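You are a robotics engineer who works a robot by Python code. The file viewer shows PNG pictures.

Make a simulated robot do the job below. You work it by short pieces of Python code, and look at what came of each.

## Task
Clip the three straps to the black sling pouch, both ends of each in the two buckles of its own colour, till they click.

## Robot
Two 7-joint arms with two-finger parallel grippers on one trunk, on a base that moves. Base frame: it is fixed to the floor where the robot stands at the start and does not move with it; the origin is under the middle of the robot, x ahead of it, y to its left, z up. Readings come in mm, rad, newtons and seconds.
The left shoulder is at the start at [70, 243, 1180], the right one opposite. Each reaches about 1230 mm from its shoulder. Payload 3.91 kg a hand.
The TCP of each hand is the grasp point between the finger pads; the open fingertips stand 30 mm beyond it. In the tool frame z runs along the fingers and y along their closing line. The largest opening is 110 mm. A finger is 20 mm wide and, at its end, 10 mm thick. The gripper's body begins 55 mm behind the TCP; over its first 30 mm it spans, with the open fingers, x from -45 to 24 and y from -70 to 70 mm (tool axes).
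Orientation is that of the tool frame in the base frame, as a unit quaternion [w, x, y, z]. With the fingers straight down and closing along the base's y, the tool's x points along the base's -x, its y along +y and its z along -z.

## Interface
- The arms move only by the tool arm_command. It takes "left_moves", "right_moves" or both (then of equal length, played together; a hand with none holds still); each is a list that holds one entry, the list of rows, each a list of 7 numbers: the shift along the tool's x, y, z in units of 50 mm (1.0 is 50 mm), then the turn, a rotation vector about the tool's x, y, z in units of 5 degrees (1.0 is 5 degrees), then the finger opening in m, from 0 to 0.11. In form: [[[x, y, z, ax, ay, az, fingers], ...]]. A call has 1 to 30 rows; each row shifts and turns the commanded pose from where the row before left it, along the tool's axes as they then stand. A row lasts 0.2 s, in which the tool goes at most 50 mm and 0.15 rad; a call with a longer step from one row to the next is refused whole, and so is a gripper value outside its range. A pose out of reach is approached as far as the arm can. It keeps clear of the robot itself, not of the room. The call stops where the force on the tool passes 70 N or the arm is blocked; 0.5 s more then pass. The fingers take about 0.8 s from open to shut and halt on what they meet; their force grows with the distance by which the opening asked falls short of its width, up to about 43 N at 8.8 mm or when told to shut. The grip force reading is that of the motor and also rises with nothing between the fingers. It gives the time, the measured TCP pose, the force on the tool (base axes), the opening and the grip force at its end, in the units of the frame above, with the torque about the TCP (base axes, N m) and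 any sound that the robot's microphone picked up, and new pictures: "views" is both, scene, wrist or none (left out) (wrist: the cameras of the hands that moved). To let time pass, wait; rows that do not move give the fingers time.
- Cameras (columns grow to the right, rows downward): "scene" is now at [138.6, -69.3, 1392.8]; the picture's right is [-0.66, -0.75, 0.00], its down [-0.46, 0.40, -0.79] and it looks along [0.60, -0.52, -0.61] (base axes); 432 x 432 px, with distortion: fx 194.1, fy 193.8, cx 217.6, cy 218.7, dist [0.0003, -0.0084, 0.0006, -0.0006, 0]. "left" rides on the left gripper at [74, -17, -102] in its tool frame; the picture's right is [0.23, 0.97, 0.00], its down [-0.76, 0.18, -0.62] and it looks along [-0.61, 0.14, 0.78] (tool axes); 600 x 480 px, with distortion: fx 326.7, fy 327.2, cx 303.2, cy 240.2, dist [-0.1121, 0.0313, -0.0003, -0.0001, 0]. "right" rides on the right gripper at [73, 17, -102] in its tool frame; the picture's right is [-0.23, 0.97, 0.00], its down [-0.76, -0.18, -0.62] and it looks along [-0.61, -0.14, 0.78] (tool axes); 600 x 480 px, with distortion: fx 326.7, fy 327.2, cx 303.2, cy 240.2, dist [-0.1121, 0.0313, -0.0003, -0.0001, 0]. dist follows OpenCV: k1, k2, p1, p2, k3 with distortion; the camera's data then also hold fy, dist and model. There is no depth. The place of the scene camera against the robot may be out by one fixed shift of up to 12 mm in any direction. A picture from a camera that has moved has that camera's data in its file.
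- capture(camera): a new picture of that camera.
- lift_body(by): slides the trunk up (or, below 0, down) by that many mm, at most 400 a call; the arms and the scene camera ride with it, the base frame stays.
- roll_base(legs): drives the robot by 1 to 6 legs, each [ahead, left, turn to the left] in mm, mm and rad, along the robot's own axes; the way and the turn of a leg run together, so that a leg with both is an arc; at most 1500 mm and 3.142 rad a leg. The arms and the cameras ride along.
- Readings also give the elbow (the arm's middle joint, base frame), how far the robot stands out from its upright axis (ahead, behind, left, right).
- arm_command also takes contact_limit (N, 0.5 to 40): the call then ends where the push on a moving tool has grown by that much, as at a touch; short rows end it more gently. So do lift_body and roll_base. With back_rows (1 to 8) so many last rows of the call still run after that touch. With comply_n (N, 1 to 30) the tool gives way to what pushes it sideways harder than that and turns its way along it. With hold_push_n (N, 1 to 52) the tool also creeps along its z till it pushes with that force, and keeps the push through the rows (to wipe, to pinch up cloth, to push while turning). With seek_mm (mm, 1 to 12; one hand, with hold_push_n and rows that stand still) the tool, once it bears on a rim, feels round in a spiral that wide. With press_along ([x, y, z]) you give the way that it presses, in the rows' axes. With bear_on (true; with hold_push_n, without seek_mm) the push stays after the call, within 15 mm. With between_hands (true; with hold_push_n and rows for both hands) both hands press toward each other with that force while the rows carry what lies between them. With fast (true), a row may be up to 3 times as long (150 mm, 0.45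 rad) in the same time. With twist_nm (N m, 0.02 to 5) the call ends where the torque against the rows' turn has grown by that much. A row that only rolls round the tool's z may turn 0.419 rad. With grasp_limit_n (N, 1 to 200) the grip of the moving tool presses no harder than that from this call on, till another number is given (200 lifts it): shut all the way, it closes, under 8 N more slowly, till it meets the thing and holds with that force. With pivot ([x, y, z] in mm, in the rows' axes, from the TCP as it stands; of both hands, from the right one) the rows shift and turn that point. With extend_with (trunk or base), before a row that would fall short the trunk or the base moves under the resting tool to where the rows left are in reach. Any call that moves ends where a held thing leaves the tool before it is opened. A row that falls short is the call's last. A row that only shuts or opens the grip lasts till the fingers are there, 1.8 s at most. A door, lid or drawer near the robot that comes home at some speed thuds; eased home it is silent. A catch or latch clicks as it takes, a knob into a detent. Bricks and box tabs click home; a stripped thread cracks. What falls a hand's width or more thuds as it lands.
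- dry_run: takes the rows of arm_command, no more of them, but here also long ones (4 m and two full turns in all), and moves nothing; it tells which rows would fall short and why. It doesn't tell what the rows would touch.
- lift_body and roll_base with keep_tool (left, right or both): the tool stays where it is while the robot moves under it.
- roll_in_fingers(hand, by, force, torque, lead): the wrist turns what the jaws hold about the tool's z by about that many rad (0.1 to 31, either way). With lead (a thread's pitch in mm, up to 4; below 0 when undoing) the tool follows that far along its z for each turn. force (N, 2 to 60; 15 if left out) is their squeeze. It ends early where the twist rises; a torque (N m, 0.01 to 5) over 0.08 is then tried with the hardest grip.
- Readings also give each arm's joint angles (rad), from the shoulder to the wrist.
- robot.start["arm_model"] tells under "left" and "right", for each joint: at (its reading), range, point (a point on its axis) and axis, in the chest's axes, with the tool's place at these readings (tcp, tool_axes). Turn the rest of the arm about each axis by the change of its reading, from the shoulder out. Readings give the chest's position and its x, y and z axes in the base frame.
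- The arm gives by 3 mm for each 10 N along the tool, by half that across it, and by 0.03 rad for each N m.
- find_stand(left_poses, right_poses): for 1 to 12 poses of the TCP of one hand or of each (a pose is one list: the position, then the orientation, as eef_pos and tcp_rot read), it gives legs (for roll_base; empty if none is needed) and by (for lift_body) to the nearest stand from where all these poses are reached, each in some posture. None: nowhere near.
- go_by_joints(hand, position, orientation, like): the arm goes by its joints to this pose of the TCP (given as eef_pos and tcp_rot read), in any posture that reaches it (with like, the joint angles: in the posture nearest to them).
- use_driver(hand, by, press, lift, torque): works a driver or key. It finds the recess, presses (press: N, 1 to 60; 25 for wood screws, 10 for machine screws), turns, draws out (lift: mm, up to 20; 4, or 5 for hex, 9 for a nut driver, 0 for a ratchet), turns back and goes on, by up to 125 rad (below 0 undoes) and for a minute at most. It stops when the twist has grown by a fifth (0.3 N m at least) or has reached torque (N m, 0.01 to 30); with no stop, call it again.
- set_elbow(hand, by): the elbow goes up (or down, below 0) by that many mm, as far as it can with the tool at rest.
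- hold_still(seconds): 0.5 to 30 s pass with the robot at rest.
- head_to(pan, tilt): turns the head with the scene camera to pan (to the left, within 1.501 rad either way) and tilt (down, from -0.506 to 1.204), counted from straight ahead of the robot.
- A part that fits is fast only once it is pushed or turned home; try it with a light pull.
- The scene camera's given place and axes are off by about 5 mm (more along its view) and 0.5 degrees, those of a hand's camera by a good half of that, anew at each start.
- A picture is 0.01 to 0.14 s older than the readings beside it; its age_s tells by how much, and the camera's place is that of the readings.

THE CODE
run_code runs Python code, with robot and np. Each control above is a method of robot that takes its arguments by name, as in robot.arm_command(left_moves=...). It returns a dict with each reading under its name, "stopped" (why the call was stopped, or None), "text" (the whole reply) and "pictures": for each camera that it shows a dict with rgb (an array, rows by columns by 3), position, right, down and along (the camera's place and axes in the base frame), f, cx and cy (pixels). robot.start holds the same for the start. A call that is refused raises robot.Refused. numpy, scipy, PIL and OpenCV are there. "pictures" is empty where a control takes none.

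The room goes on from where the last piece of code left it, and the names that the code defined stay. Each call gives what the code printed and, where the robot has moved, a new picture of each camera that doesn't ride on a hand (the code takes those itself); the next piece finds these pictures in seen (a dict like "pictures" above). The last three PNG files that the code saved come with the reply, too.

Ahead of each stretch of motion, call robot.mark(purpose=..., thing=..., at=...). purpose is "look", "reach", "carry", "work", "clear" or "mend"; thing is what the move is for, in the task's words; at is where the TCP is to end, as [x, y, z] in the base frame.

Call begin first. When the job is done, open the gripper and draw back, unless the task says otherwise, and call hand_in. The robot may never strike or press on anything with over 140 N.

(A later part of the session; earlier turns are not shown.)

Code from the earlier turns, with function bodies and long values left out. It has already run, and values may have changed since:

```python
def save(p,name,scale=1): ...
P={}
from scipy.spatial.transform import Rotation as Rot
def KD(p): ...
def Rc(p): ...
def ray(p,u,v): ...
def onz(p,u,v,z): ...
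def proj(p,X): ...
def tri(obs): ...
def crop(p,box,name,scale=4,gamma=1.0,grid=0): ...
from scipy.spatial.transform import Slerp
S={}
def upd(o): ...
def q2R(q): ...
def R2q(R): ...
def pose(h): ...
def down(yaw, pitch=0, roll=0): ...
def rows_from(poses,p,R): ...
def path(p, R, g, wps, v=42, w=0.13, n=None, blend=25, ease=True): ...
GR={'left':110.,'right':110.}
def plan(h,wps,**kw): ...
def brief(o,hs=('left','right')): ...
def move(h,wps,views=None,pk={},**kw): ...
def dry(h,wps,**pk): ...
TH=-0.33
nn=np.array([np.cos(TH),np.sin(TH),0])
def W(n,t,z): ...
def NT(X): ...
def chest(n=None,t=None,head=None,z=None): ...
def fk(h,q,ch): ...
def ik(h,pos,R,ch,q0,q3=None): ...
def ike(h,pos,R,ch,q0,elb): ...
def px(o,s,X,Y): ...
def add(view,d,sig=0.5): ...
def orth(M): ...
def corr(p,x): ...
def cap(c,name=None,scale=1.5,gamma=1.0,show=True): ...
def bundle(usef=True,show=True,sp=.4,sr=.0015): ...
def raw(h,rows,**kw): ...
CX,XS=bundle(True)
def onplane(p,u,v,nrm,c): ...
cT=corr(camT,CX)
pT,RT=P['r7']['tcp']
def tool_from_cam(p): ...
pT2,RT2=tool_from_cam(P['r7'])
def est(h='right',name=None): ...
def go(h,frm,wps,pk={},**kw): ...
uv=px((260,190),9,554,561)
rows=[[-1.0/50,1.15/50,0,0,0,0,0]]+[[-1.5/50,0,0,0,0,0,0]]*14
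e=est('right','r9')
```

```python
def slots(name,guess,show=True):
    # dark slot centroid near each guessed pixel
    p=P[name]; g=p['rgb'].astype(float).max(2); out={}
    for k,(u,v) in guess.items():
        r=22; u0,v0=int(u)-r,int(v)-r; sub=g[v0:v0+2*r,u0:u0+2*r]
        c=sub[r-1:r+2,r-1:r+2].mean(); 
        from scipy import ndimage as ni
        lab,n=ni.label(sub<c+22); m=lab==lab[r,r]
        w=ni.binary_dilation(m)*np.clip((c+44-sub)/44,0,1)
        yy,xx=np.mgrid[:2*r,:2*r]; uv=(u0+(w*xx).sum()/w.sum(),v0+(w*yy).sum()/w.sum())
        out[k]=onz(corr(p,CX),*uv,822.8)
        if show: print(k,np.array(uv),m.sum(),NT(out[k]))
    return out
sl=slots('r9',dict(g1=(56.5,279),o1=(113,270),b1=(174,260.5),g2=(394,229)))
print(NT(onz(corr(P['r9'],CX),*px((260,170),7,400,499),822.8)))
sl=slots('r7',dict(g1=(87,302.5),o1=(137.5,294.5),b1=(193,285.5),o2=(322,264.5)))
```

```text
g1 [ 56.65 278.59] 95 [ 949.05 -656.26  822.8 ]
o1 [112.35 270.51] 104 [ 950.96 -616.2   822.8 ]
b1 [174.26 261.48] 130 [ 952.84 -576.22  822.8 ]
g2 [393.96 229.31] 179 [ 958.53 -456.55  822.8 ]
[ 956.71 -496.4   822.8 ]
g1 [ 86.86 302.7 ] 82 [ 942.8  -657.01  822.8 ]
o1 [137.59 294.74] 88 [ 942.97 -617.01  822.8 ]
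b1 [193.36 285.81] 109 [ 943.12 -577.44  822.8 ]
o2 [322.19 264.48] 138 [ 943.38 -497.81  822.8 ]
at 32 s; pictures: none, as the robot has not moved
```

```python
def line_nz(obs):
    A=[];b=[]
    for nm,u,v in obs:
        o,dv=ray(corr(P[nm],CX),u,v); o,dv=NT(o),NT(dv); nr=np.array([dv[2],-dv[0]]); nr/=np.linalg.norm(nr); A.append(nr); b.append(nr@o[[0,2]])
    x=np.linalg.lstsq(np.array(A),np.array(b),rcond=None)[0]; return x,np.array(A)@x-b
print('piping',line_nz([('r3',*px((425,30),6,578,300)),('r3',*px((425,30),6,495,800)),('r4',*px((455,55),6,700,640)),('r2',*px((440,35),8,700,685)),('r2',*px((320,165),8,660,685)),('r1',*px((160,190),6,700,434))]))
p=corr(P['r2'],CX)
for z in(840,846,852): print(z,'r2 left end',NT(onz(p,1015/1.7,108/1.7,z)),'r1 left',NT(onz(corr(P['r1'],CX),*px((160,190),6,1128,562),z)),'r3 right',NT(onz(corr(P['r3'],CX),930/1.7,390/1.7,z)))
s5=P['s5']
for z in(840,846,852): print(z,[NT(onz(s5,*px((150,190),6,*uv),z)) for uv in[(505,181),(700,138),(633,182)]])
print('check g2',NT(onz(s5,*px((150,190),6,572,280),825)),'table back',[NT(onz(s5,*px((150,190),6,*uv),800)) for uv in[(490,208),(380,230),(20,302)]])
print('table right',[NT(onz(corr(P['r3'],CX),u/1.7,v/1.7,800)) for u,v in[(480,473),(250,505),(800,420),(50,535)]])
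crop(seen['scene'],(190,180,330,290),'a.png',8,0.7,grid=10)
```

```text
piping (array([962.99, 852.51]), array([ 0.71, -0.18, -1.1 , -1.24,  0.24,  1.57]))
840 r2 left end [ 979.37 -428.63  840.  ] r1 left [1049.21 -428.68  840.  ] r3 right [1002.05 -706.55  840.  ]
846 r2 left end [ 974.53 -430.62  846.  ] r1 left [1042.91 -428.39  846.  ] r3 right [ 997.28 -700.83  846.  ]
852 r2 left end [ 969.69 -432.61  852.  ] r1 left [1036.61 -428.11  852.  ] r3 right [ 992.51 -695.12  852.  ]
840 [array([1115.4 , -450.63,  840.  ]), array([1120.64, -704.54,  840.  ]), array([1068.39, -588.74,  840.  ])]
846 [array([1108.38, -447.43,  846.  ]), array([1113.58, -699.48,  846.  ]), array([1061.72, -584.53,  846.  ])]
852 [array([1101.37, -444.24,  852.  ]), array([1106.52, -694.43,  852.  ]), array([1055.05, -580.32,  852.  ])]
check g2 [ 954.75 -461.92  825.  ] table back [array([1120.29, -436.17,  800.  ]), array([1122.37, -303.12,  800.  ]), array([1128.66,   91.47,  800.  ])]
table right [array([ 824.61, -746.5 ,  800.  ]), array([ 701.18, -742.59,  800.  ]), array([ 974.74, -748.38,  800.  ]), array([ 565.34, -741.18,  800.  ])]
at 32 s; pictures: a.png
```

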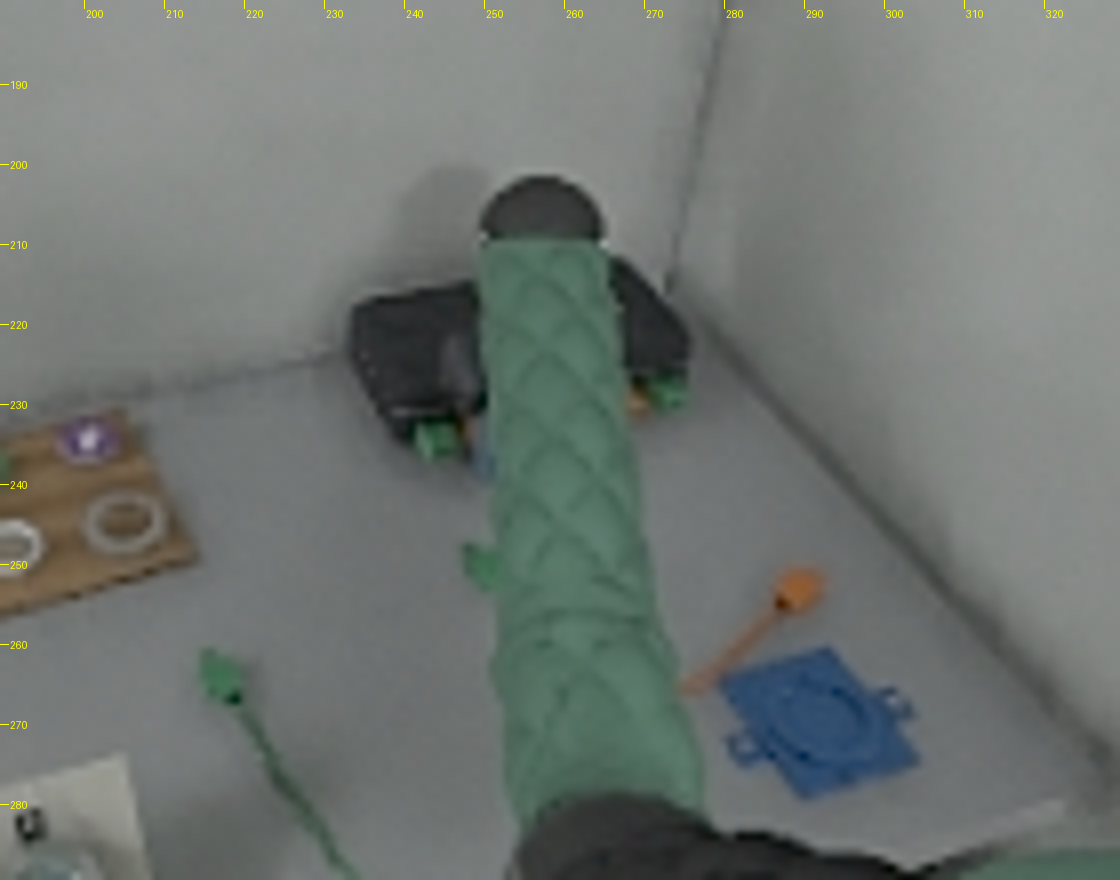

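```python
print('table back edge',NT(onz(corr(P['r9'],CX),1012/1.7,591/1.7,800)),NT(onz(P['l2'],250/1.5,385/1.5,800)))
robot.mark(purpose='work',thing='orange strap',at=list(W(956,-498,846.7)))
o=raw('right',[[-2/50,0,0,0,0,0,0]]*12,contact_limit=6)
e=est('right','r10'); crop(P['r10'],(260,170,400,310),'a.png',7,0.7,grid=10);  crop(P['r10'],(0,0,600,480),'b.png',1.7,0.7,grid=50)
print(NT(np.array(S['right_force'])))
```

```text
table back edge [1158.85 -272.42  800.  ] [1126.28  108.1   800.  ]
stopped: stopped in row 12 (right hand): the force on the tool changed by as much as was asked; the commanded pose now lies on the row's line, as far along as the tool got t 34.6
right [738.9, -780.0, 845.2] [-0.002, 0.165, 0.986, 0.0] F [-0.2, 0.6, -1.5] T [0.03, 0.03, 0.01] w 23.8 gf 43.4 elb [351.5, -447.5, 1028.4]
  | right joints allow a turn about the tool's z of: [3.84, -2.967]
  | stopped in row 12 (right hand): the force on the tool changed by as much as was asked; the commanded pose now lies on the row's line, as far along as the tool got
NT [ 951.78 -498.48  845.2 ]
est [ 951.78 -498.48  845.2 ] [ 952.65 -496.16  844.73] rot err n,t,z [ 0.01  0.33 -0.04]
[-0.38  0.5  -1.5 ]
at 35 s; pictures: scene, a.png, b.png
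```

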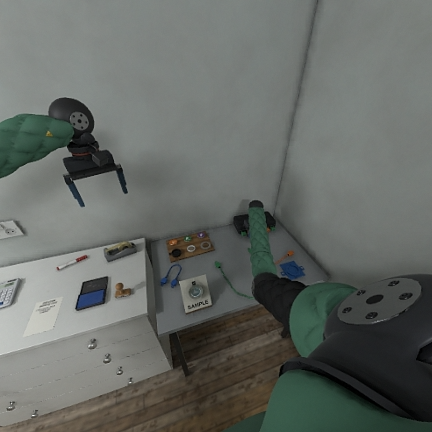

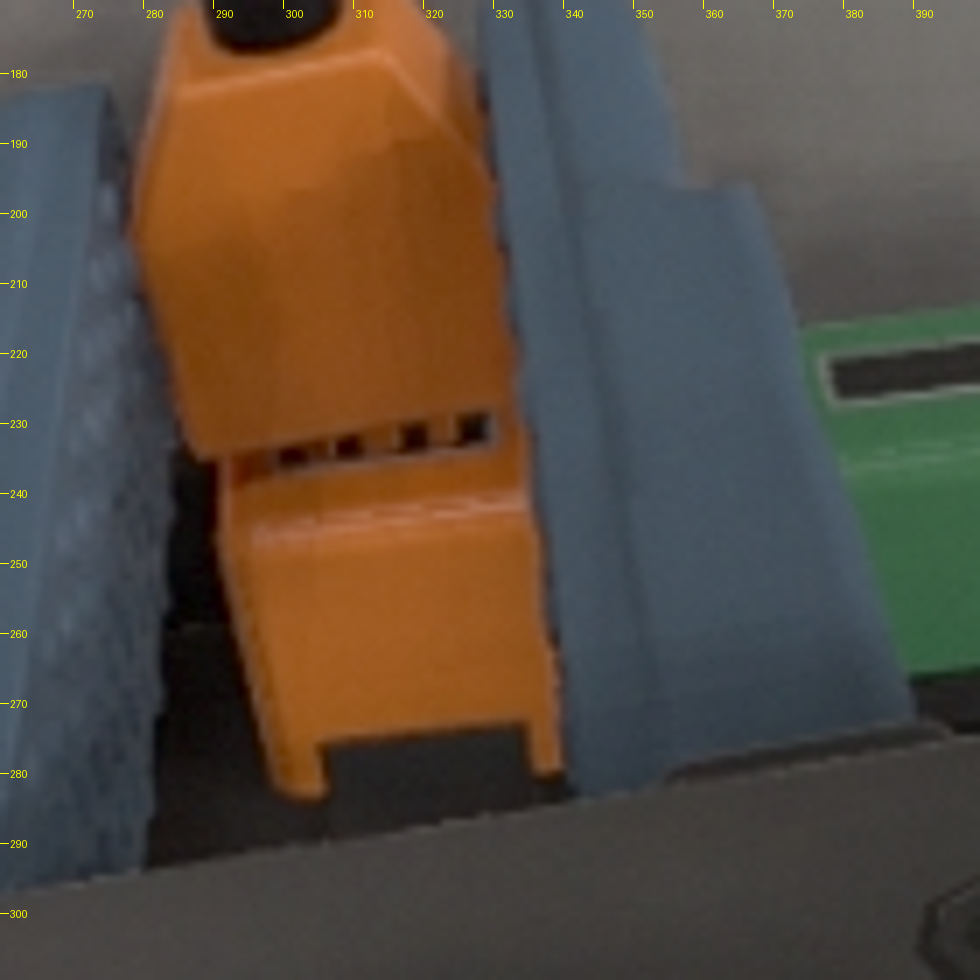

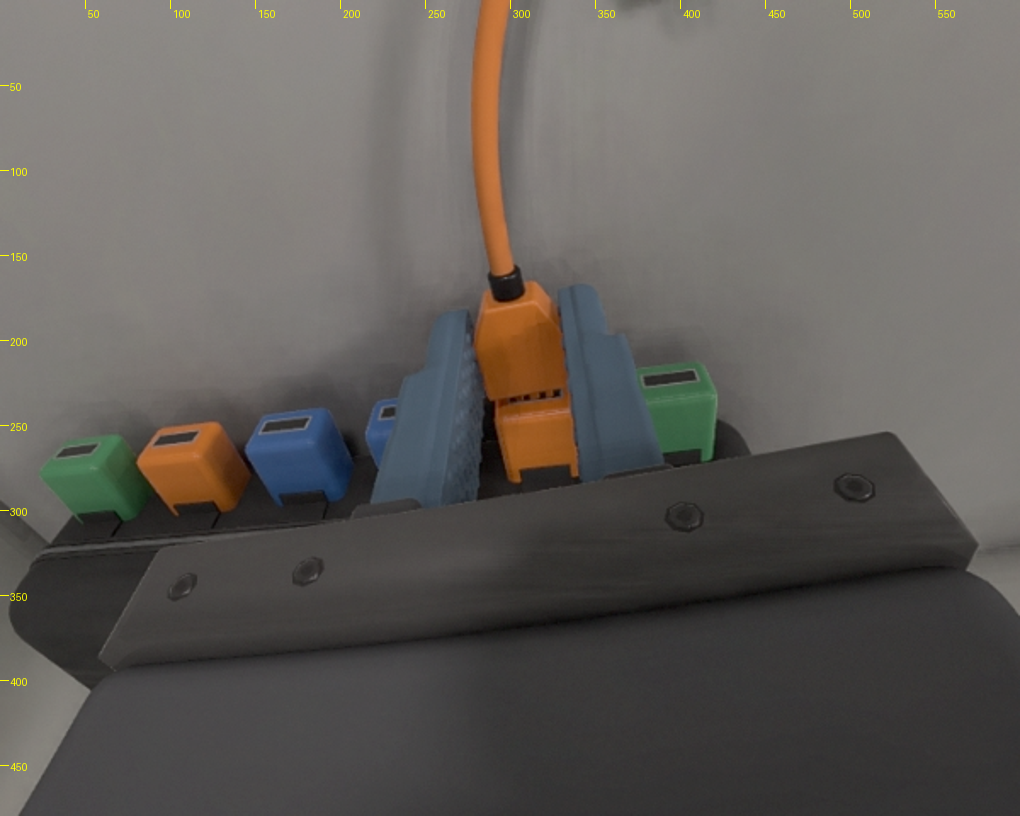

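```python
sl=slots('r10',dict(g1=(45,265),o1=(103,257.5),b1=(167.5,249.5),g2=(393.5,222)))
crop(seen['scene'],(190,180,330,290),'a.png',8,0.7,grid=10)
```

```text
g1 [ 44.91 264.71] 97 [ 956.97 -652.35  822.8 ]
o1 [103.14 257.54] 104 [ 960.22 -613.05  822.8 ]
b1 [167.48 249.52] 122 [ 963.39 -573.84  822.8 ]
g2 [393.35 222.08] 168 [ 973.06 -456.54  822.8 ]
at 35 s; pictures: a.png
```

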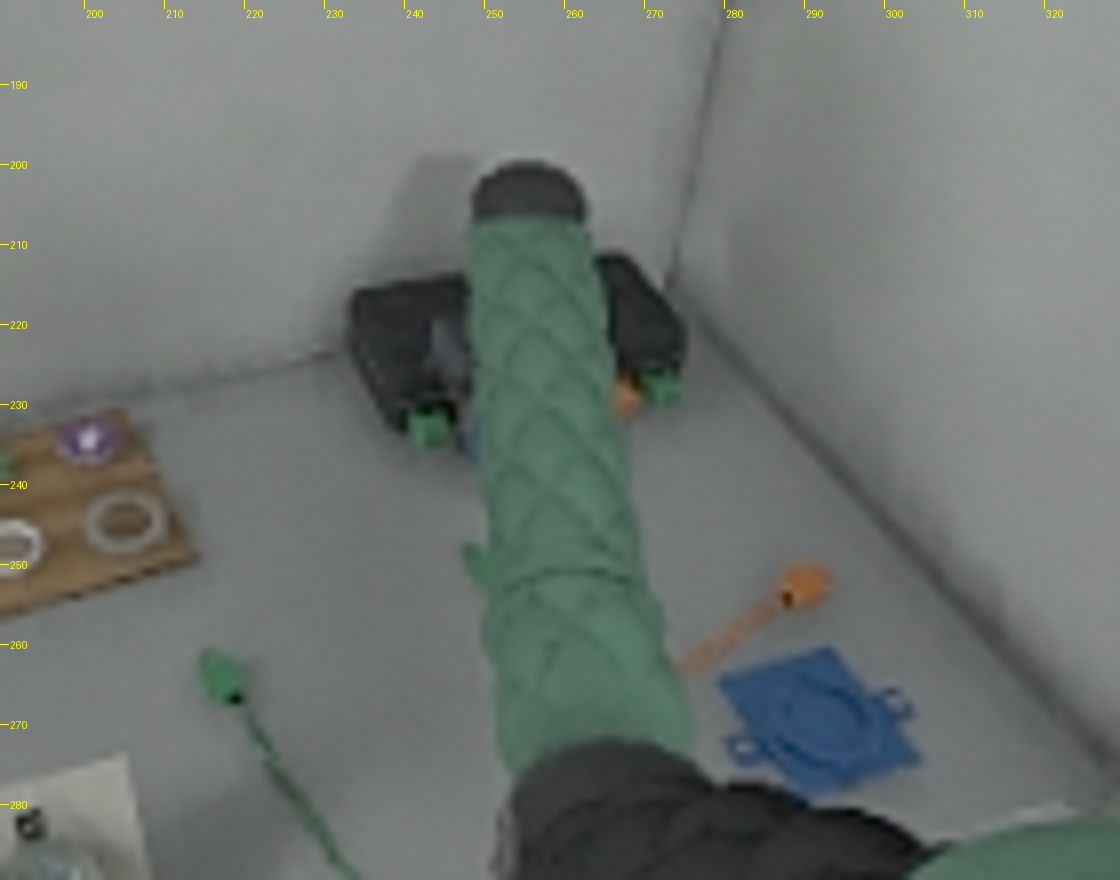

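```python
crop(P['r10'],(500,260,600,400),'a.png',7,0.7,grid=10)
cap('left','l3',1.8,0.7)
crop(P['l2'],(40,170,220,290),'b.png',6,0.6,grid=10)
```

```text
at 35 s; pictures: a.png, l3.png, b.png
```

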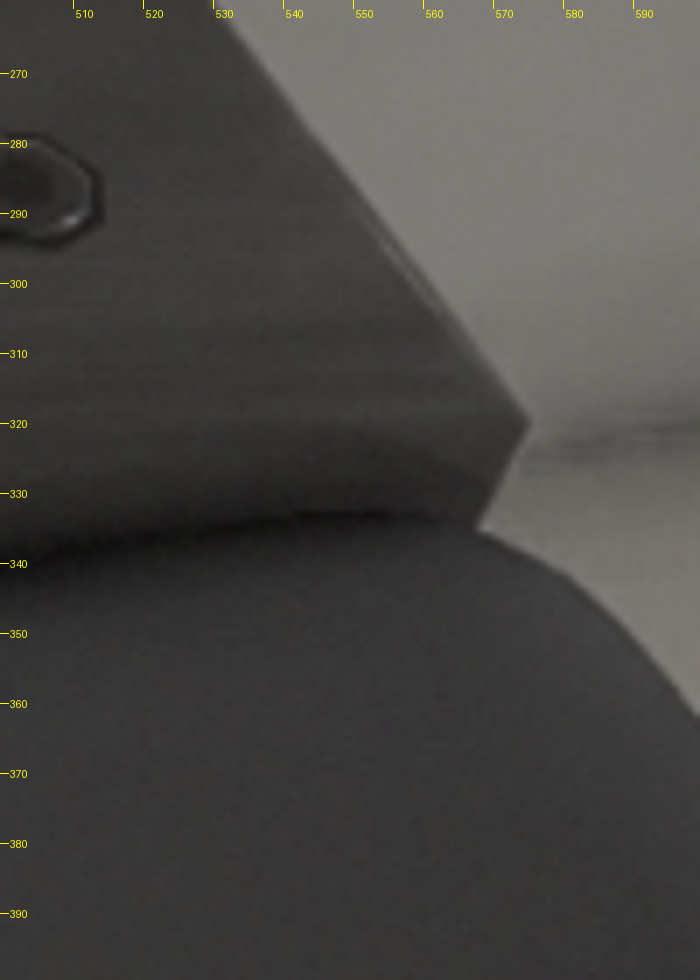

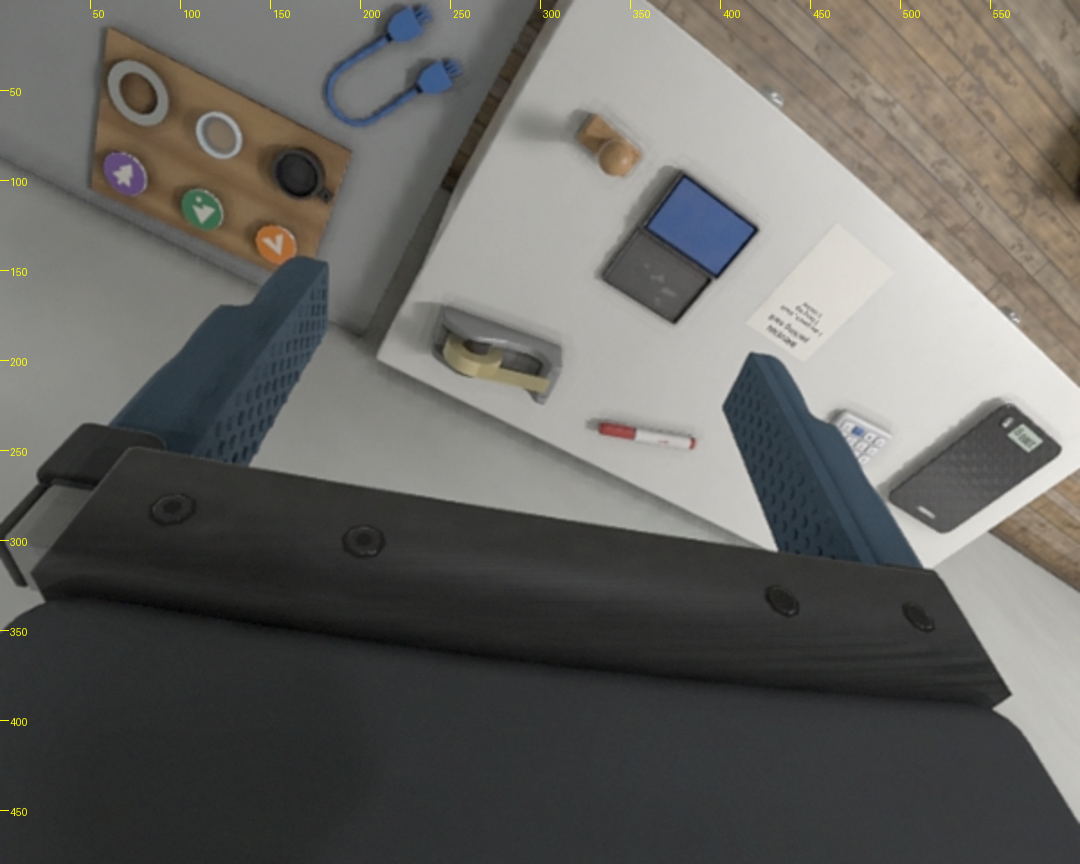

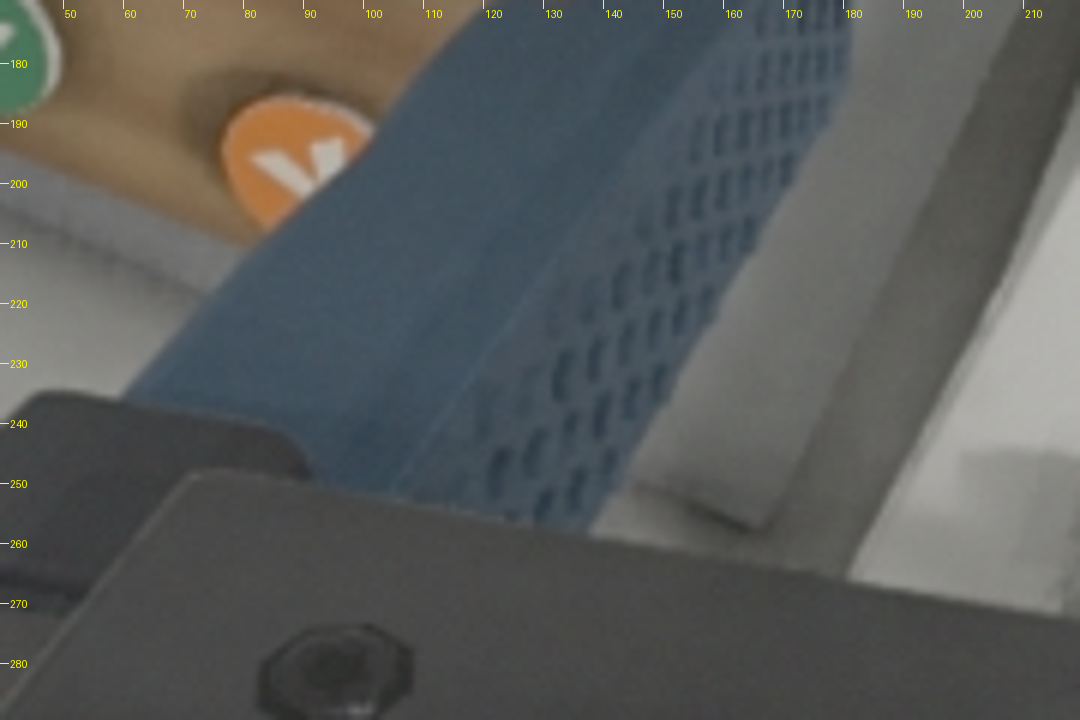

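```python
l3=P['l3']
print('wall foot',[NT(onz(l3,u/1.8-.3,v/1.8-.3,0)) for u,v in[(995,536),(1078,591)]])
print('table back',[NT(onz(l3,u/1.8-.3,v/1.8-.3,800)) for u,v in[(2,159),(130,218),(250,277),(362,337)]],NT(onz(P['l2'],*px((40,170),6,755,532),800)),NT(onz(P['l2'],*px((40,170),6,100,250),800)))
print('chest back',[NT(onz(l3,u/1.8-.3,v/1.8-.3,850)) for u,v in[(378,357),(760,545)]],'chest h',NT(tri([(l3,*px((0,0),1.8,683,171)),(P['l2'],*px((0,0),1.5,629,225))])[0]))
print('r10 line',[NT(onz(corr(P['r10'],CX),*px((500,260),7,u,v),800)) for u,v in[(560,448),(690,428)]])
print('right wall foot',[NT(onz(P['right'],u/1.5,v/1.5,0)) for u,v in[(406,5),(403,150)]])
crop(l3,(520,270,600,350),'a.png',8,0.7,grid=10)
for k in 'scene','s3','s5':
    pass
s2=P['scene2']; print('scene2 wall foot',[NT(onz(s2,u/2.5,v/2.5,0)) for u,v in[(243,474),(262,487)]])
```

```text
wall foot [array([1175.14, 2543.13,    0.  ]), array([1177.13, 3279.18,    0.  ])]
table back [array([1136.03, -346.19,  800.  ]), array([1130.67, -199.87,  800.  ]), array([1130.2,  -48.6,  800. ]), array([1136.58,  105.72,  800.  ])] [1131.04  107.11  800.  ] [1130.81  -80.99  800.  ]
chest back [array([1119.67,  133.92,  850.  ]), array([1123.62,  795.98,  850.  ])] chest h [744.49 311.83 852.12]
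r10 line [array([1128.92, -304.42,  800.  ]), array([1129.47, -288.93,  800.  ])]
right wall foot [array([ 437.08, -748.52,    0.  ]), array([ 719.92, -741.19,    0.  ])]
scene2 wall foot [array([1130.4 , 3404.14,    0.  ]), array([1120.93, 3124.27,    0.  ])]
at 35 s; pictures: a.png
```

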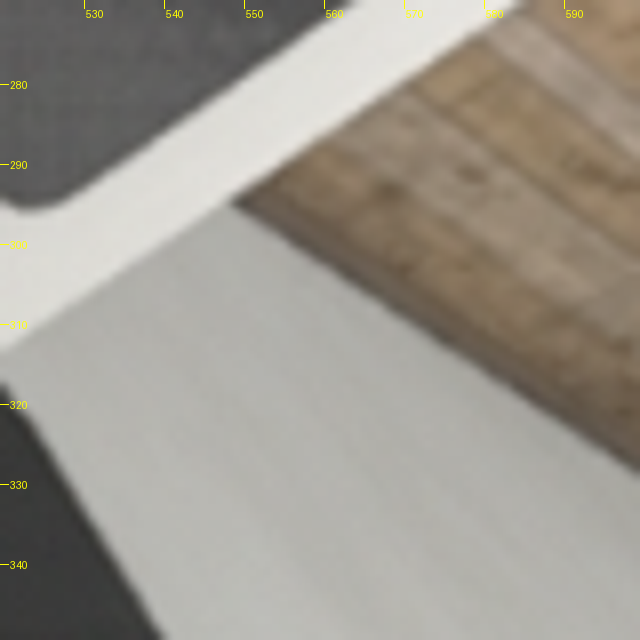

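```python
o=raw('right',[[-1.5/50,0,0,0,0,0,0]]*8,contact_limit=22)
print(NT(np.array(S['right_force'])))
e=est('right','r11'); crop(P['r11'],(260,170,400,310),'a.png',7,0.7,grid=10);  crop(P['r11'],(0,0,600,480),'b.png',1.7,0.7,grid=50)
```

```text
stopped: None t 36.5
right [743.6, -783.1, 846.5] [-0.008, 0.168, 0.986, 0.001] F [-17.2, 2.6, 0.2] T [0.03, 0.3, -0.19] w 23.8 gf 42.9 elb [360.0, -454.0, 1038.8]
  | right joints allow a turn about the tool's z of: [3.84, -2.967]
  | heard: snap
NT [ 957.24 -499.89  846.5 ]
[-17.11  -3.11   0.2 ]
est [ 957.24 -499.89  846.5 ] [ 959.44 -497.77  846.92] rot err n,t,z [-0.01  1.   -0.41]
at 36 s; pictures: scene, a.png, b.png
```

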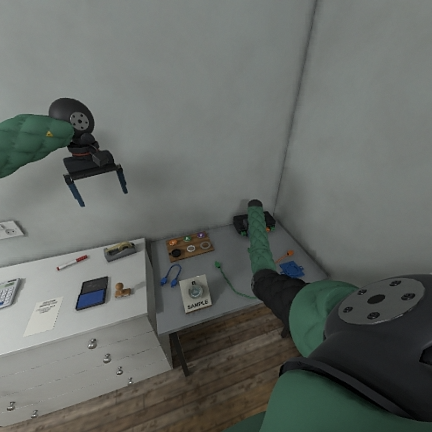

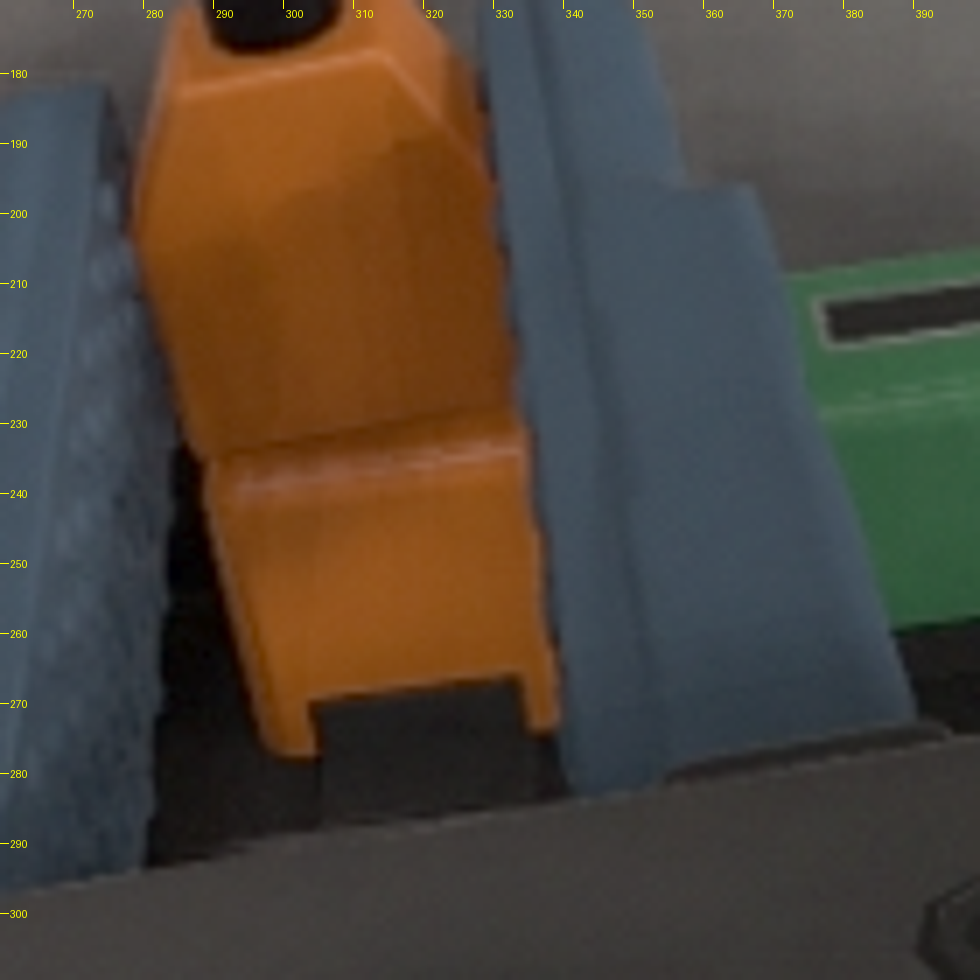

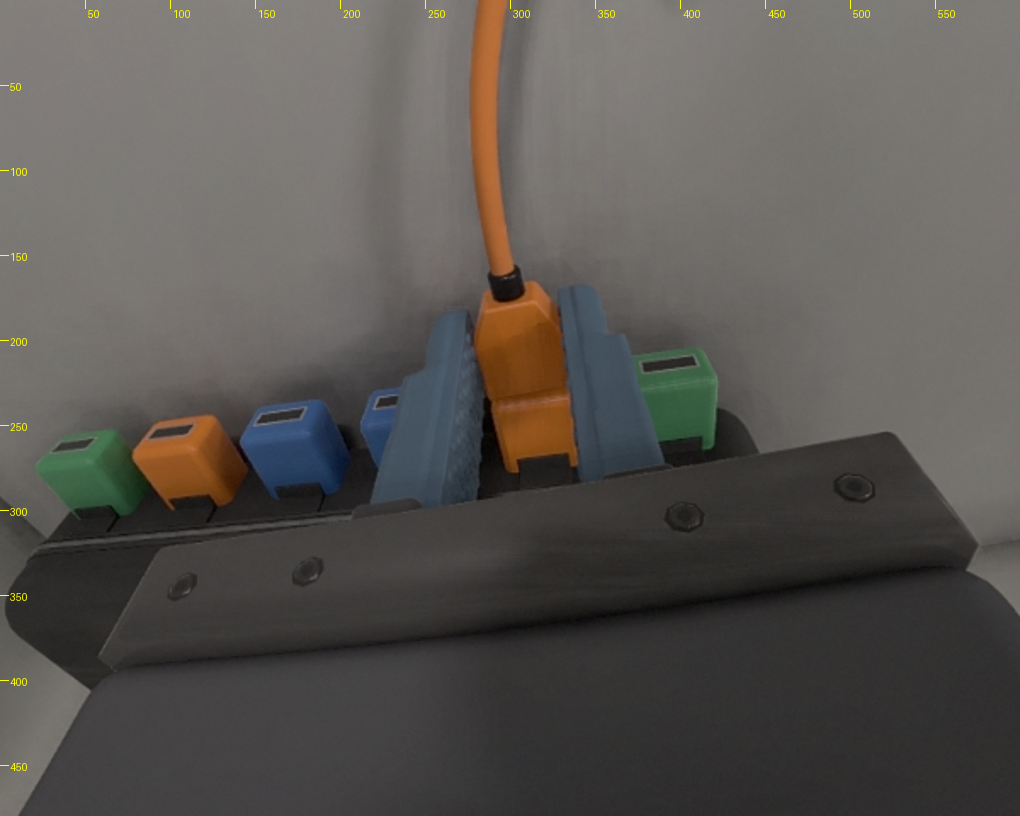

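```python
OFF=dict(g1=-100,o1=-60,b1=-20,b2=20,o2=60,g2=100)
def pouch(name,guess):
    sl=slots(name,guess,False); c=corr(P[name],CX)['position']
    ks=list(sl); X=np.array([NT(sl[k])[:2] for k in ks]); s=np.array([OFF[k] for k in ks])*0.9975
    A=np.c_[np.ones(len(s)),s]; co=np.linalg.lstsq(A,X,rcond=None)[0]; sc=1/np.linalg.norm(co[1])
    ang=np.arctan2(-co[1][0],co[1][1]); C=NT(c); mid=C[:2]+(co[0]-C[:2])*sc; z=C[2]+(822.8-C[2])*sc
    print('pouch mid',co[0],'scaled',mid,'z',round(z,1),'angle',round(np.degrees(ang),2),'res',np.abs(A@co-X).max().round(2))
    return co[0],ang,mid,z
pouch('r7',dict(g1=(87,302.5),o1=(137.5,294.5),b1=(193,285.5),o2=(322,264.5)))
pouch('r9',dict(g1=(56.5,279),o1=(113,270),b1=(174,260.5),g2=(394,229)))
pouch('r10',dict(g1=(45,265),o1=(103,257.5),b1=(167.5,249.5),g2=(393.5,222)))
pouch('r11',dict(g1=(43,261),o1=(100,253),b1=(164.5,244),g2=(393,213.5)))
```

```text
pouch mid [ 943.18 -557.48] scaled [ 943.55 -557.71] z 822.4 angle -0.21 res 0.14
pouch mid [ 953.79 -556.34] scaled [ 953.6  -556.19] z 823.1 angle -2.72 res 0.09
pouch mid [ 965.02 -554.37] scaled [ 966.44 -555.56] z 820.8 angle -4.69 res 0.1
pouch mid [ 968.78 -557.12] scaled [ 968.96 -557.28] z 822.5 angle -4.29 res 0.05
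at 36 s; pictures: none, as the robot has not moved
```

```python
o=raw('right',[[0.3/50,-2.75/50,0,0,0,0,0]]*4)
print(NT(np.array(S['right_force'])))
e=est('right','r12'); crop(P['r12'],(0,0,600,480),'b.png',1.7,0.7,grid=50)
```

```text
stopped: None t 37.6
right [745.3, -792.2, 845.5] [-0.005, 0.165, 0.986, 0.001] F [-3.1, 1.2, -0.4] T [0.04, 0.08, 0.01] w 23.8 gf 43.7 elb [359.8, -457.5, 1042.8]
  | right joints allow a turn about the tool's z of: [3.84, -2.967]
NT [ 961.79 -507.95  845.5 ]
[-3.32  0.13 -0.4 ]
est [ 961.79 -507.95  845.5 ] [ 962.02 -506.35  846.89] rot err n,t,z [ 0.07  0.59 -0.04]
at 38 s; pictures: scene, b.png
```

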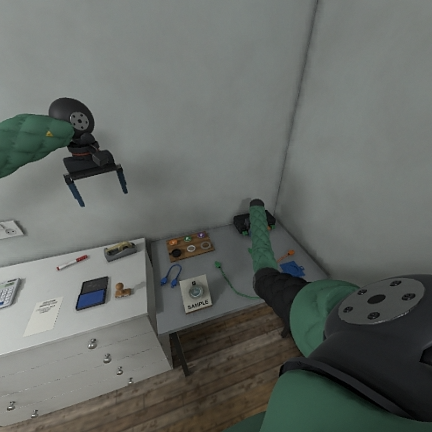

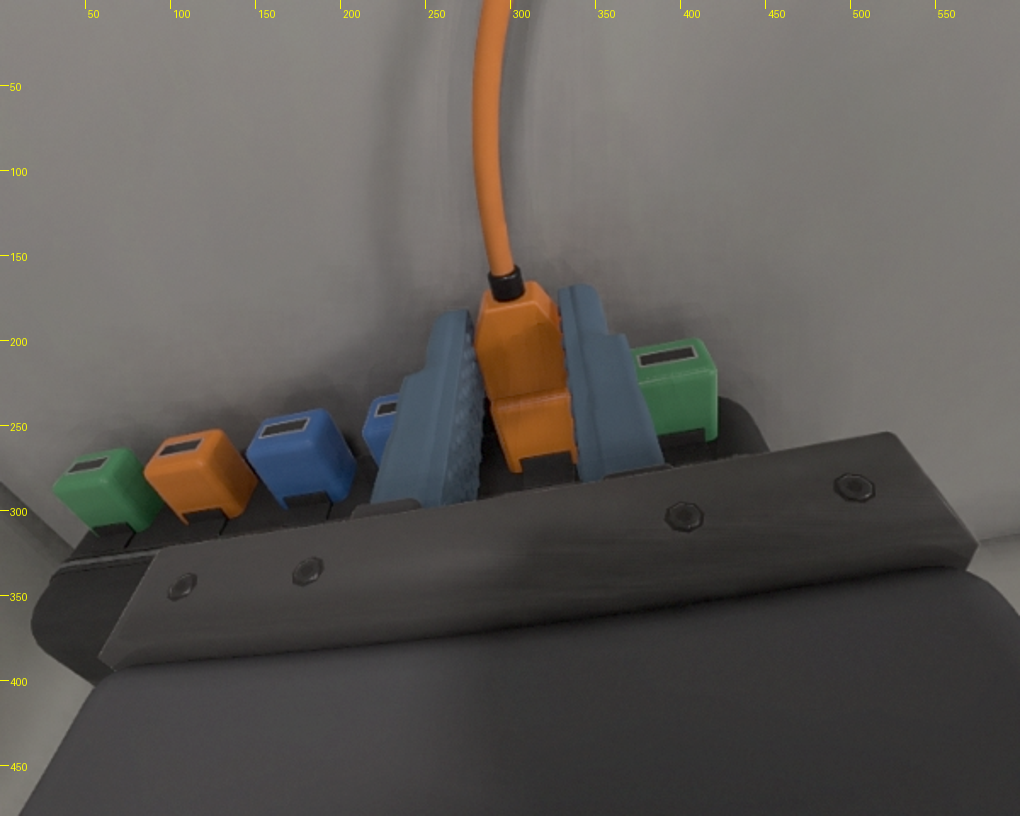

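```python
pouch('r12',dict(g1=(51,273),o1=(106,263),b1=(167,251),g2=(392,209)))
o=raw('right',[[2.2/50,0,0,0,0,0,0]]*2)
print(NT(np.array(S['right_force'])))
e=est('right','r13'); crop(P['r13'],(260,170,400,310),'a.png',7,0.7,grid=10)
pouch('r13',dict(g1=(51,273),o1=(106,263),b1=(167,251),g2=(392,209)))
crop(cap('scene'),(190,180,330,320),'b.png',7,0.7,grid=10)
```

```text
pouch mid [ 975.2 -566.4] scaled [ 975.15 -566.36] z 822.9 angle -0.48 res 0.09
stopped: None t 39.0
right [742.5, -792.0, 846.3] [-0.004, 0.164, 0.986, 0.001] F [-0.6, 1.6, -1.1] T [0.01, 0.02, 0.03] w 23.8 gf 43.0 elb [357.9, -456.0, 1039.1]
  | right joints allow a turn about the tool's z of: [3.84, -2.967]
NT [ 959.08 -508.66  846.3 ]
[-1.09  1.32 -1.1 ]
est [ 959.08 -508.66  846.3 ] [ 958.   -507.84  847.27] rot err n,t,z [0.09 0.5  0.02]
pouch mid [ 971.72 -568.  ] scaled [ 971.76 -568.04] z 822.7 angle -0.39 res 1.12
at 39 s; pictures: scene, a.png, b.png
```

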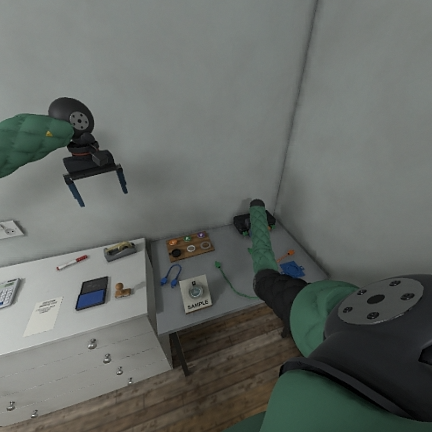

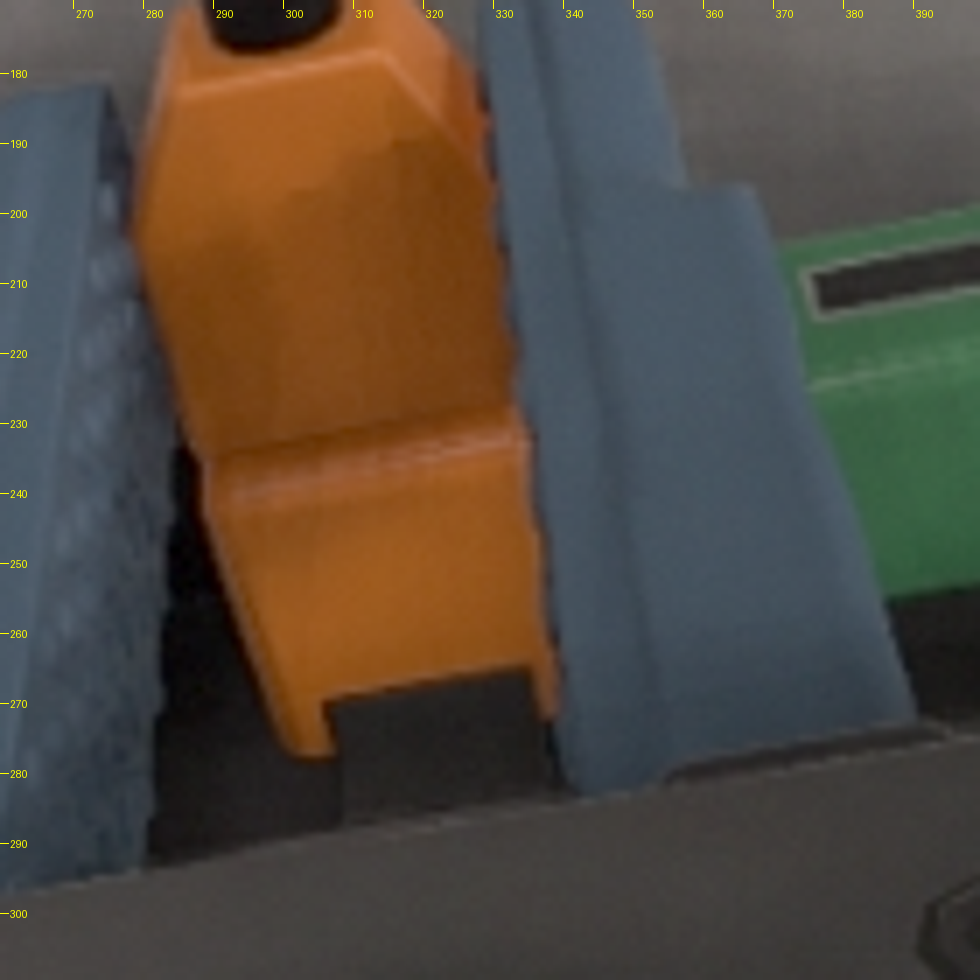

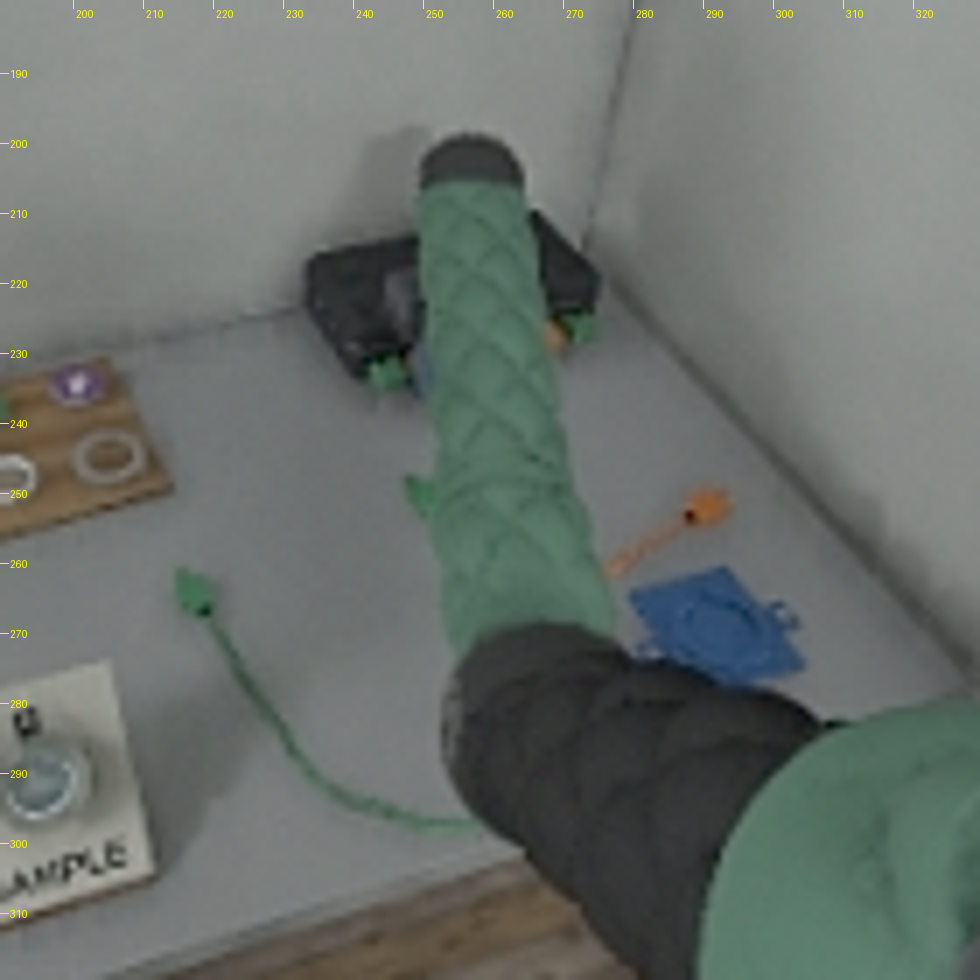

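```python
sc=cap('scene','s6',show=False)
bias=W(756,-645,806)-onz(P['s5'],*px((150,190),6,843,386),806)
A=onz(sc,*px((190,180),7,708,507),806)+bias; C=onz(sc,*px((190,180),7,612,570),806)+bias
yaw=np.arctan2(*(A-C)[[1,0]]); print(NT(bias),NT(A),np.degrees(yaw-TH))
robot.mark(purpose='clear',thing='orange strap',at=list(e[0]+[0,0,40]))
o=raw('right',[[0,0,0,0,0,0,0.034]])
hv=A.copy(); hv[2]=872
robot.mark(purpose='reach',thing='orange strap',at=list(hv))
e=est('right')
o=go('right',e,[(e[0]+[0,0,30],down(TH),34),(e[0]+W(-45,-20,52),down(TH+0.2*(yaw-TH)),40),(hv+W(15,15,15),down(TH+0.95*(yaw-TH)),46),(hv,down(yaw),46)],pk=dict(v=36))
e=est('right','r14'); crop(P['r14'],(0,0,600,480),'b.png',1.7,0.7,grid=50); crop(P['r14'],(225,100,395,240),'a.png',7,0.7,grid=10)
```

```text
[ 2.68 14.08  0.  ] [ 767.34 -656.38  806.  ] -73.4435525050306
stopped: None t 40.1
right [742.1, -792.2, 846.4] [0.0, 0.164, 0.986, -0.001] F [0.1, 0.3, 0.4] T [0.01, 0.01, -0.01] w 34.0 gf 0.2 elb [356.4, -459.0, 1037.3]
  | right joints allow a turn about the tool's z of: [3.84, -2.967]
NT [ 958.76 -508.98  846.4 ]
est [ 958.76 -508.98  846.4 ] [ 958.43 -507.61  847.36] rot err n,t,z [-0.03  0.08  0.04]
stopped: None t 43.6
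right [511.8, -869.7, 871.8] [-0.002, 0.722, 0.691, 0.001] F [0.3, 1.0, -0.3] T [-0.02, 0.0, 0.01] w 45.5 gf 0.1 elb [304.8, -414.8, 985.6]
  | right joints allow a turn about the tool's z of: [3.142, -4.363]
NT [ 766.   -656.93  871.8 ]
est [ 766.   -656.93  871.8 ] [ 766.62 -656.72  872.23] rot err n,t,z [  0.11   0.28 -73.54]
at 44 s; pictures: scene, b.png, a.png
```

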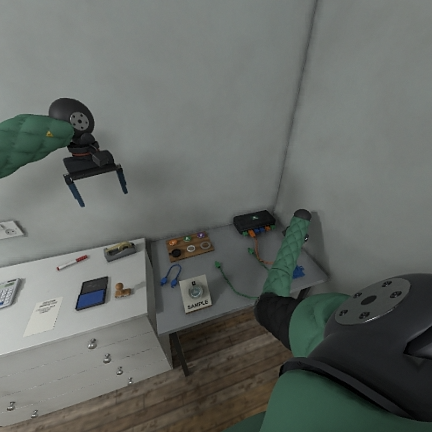

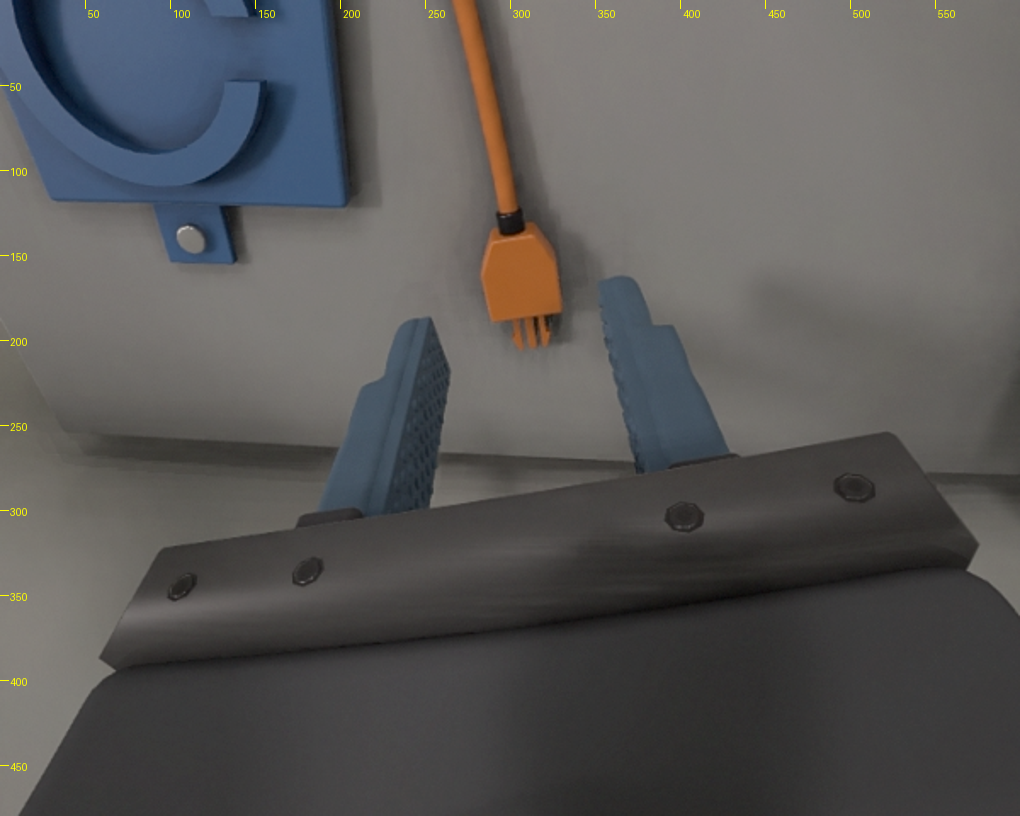

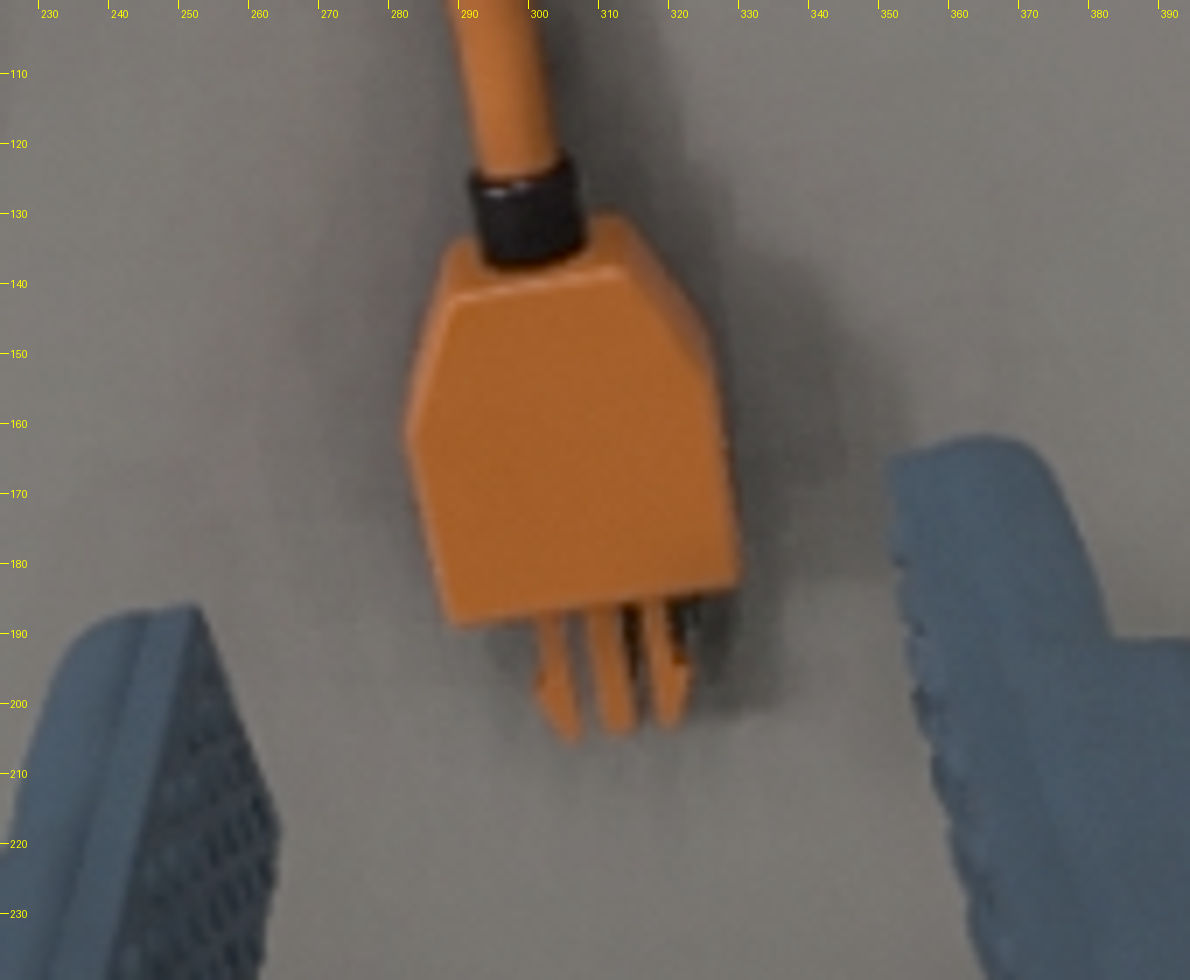

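```python
PM=np.array([[0,-12.2],[0,12.2],[-17.3,-12.1],[-17.3,12.1],[-27.9,-6.6],[-27.9,6.6]])
def plugfit(name,uvs,idx=range(6),z=811.3):
    p=corr(P[name],CX); X=np.array([onz(p,u,v,z)[:2] for u,v in uvs]); M=PM[list(idx)]
    a=(M-M.mean(0))@[1,1j]; b=(X-X.mean(0))@[1,1j]; s=(np.conj(a)@b)/(np.conj(a)@a); yaw=np.angle(s)
    Rm=np.array([[np.cos(yaw),-np.sin(yaw)],[np.sin(yaw),np.cos(yaw)]]); f=X.mean(0)-Rm@M.mean(0)
    g=np.r_[f+Rm@[-13.3,0],831.0]
    print('grasp',NT(g),'yaw',round(np.degrees(yaw-TH),2),'scale',round(abs(s),3),'res',np.abs(b-s*a).round(2))
    return g,yaw
a=(225,100)
g,yaw=plugfit('r14',[px(a,7,*q) for q in[(451,628),(740,586),(406,428),(709,384),(454,298),(624,272)]])
def grasp(e,g,yaw,w=36):
    o=go('right',e,[(g+[0,0,18],down(yaw),w+3),(g,down(yaw),w)],pk=dict(v=14))
    return o
robot.mark(purpose='reach',thing='orange strap',at=list(g))
o=grasp(e,g,yaw)
e=est('right','r15'); crop(P['r15'],(225,135,395,275),'a.png',7,0.7,grid=10)
```

```text
grasp [ 766.75 -655.74  831.  ] yaw -77.49 scale 1.014 res [0.39 0.27 0.57 0.5  0.23 0.21]
stopped: None t 44.9
right [512.2, -867.1, 831.3] [0.004, 0.745, 0.667, 0.0] F [-1.0, 0.4, -0.3] T [0.0, 0.01, 0.0] w 35.5 gf 0.1 elb [302.8, -405.8, 986.0]
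  | right joints allow a turn about the tool's z of: [2.967, -4.363]
NT [ 765.54 -654.34  831.3 ]
est [ 765.54 -654.34  831.3 ] [ 766.75 -655.51  829.63] rot err n,t,z [  0.11  -0.41 -77.35]
at 45 s; pictures: scene, a.png
```

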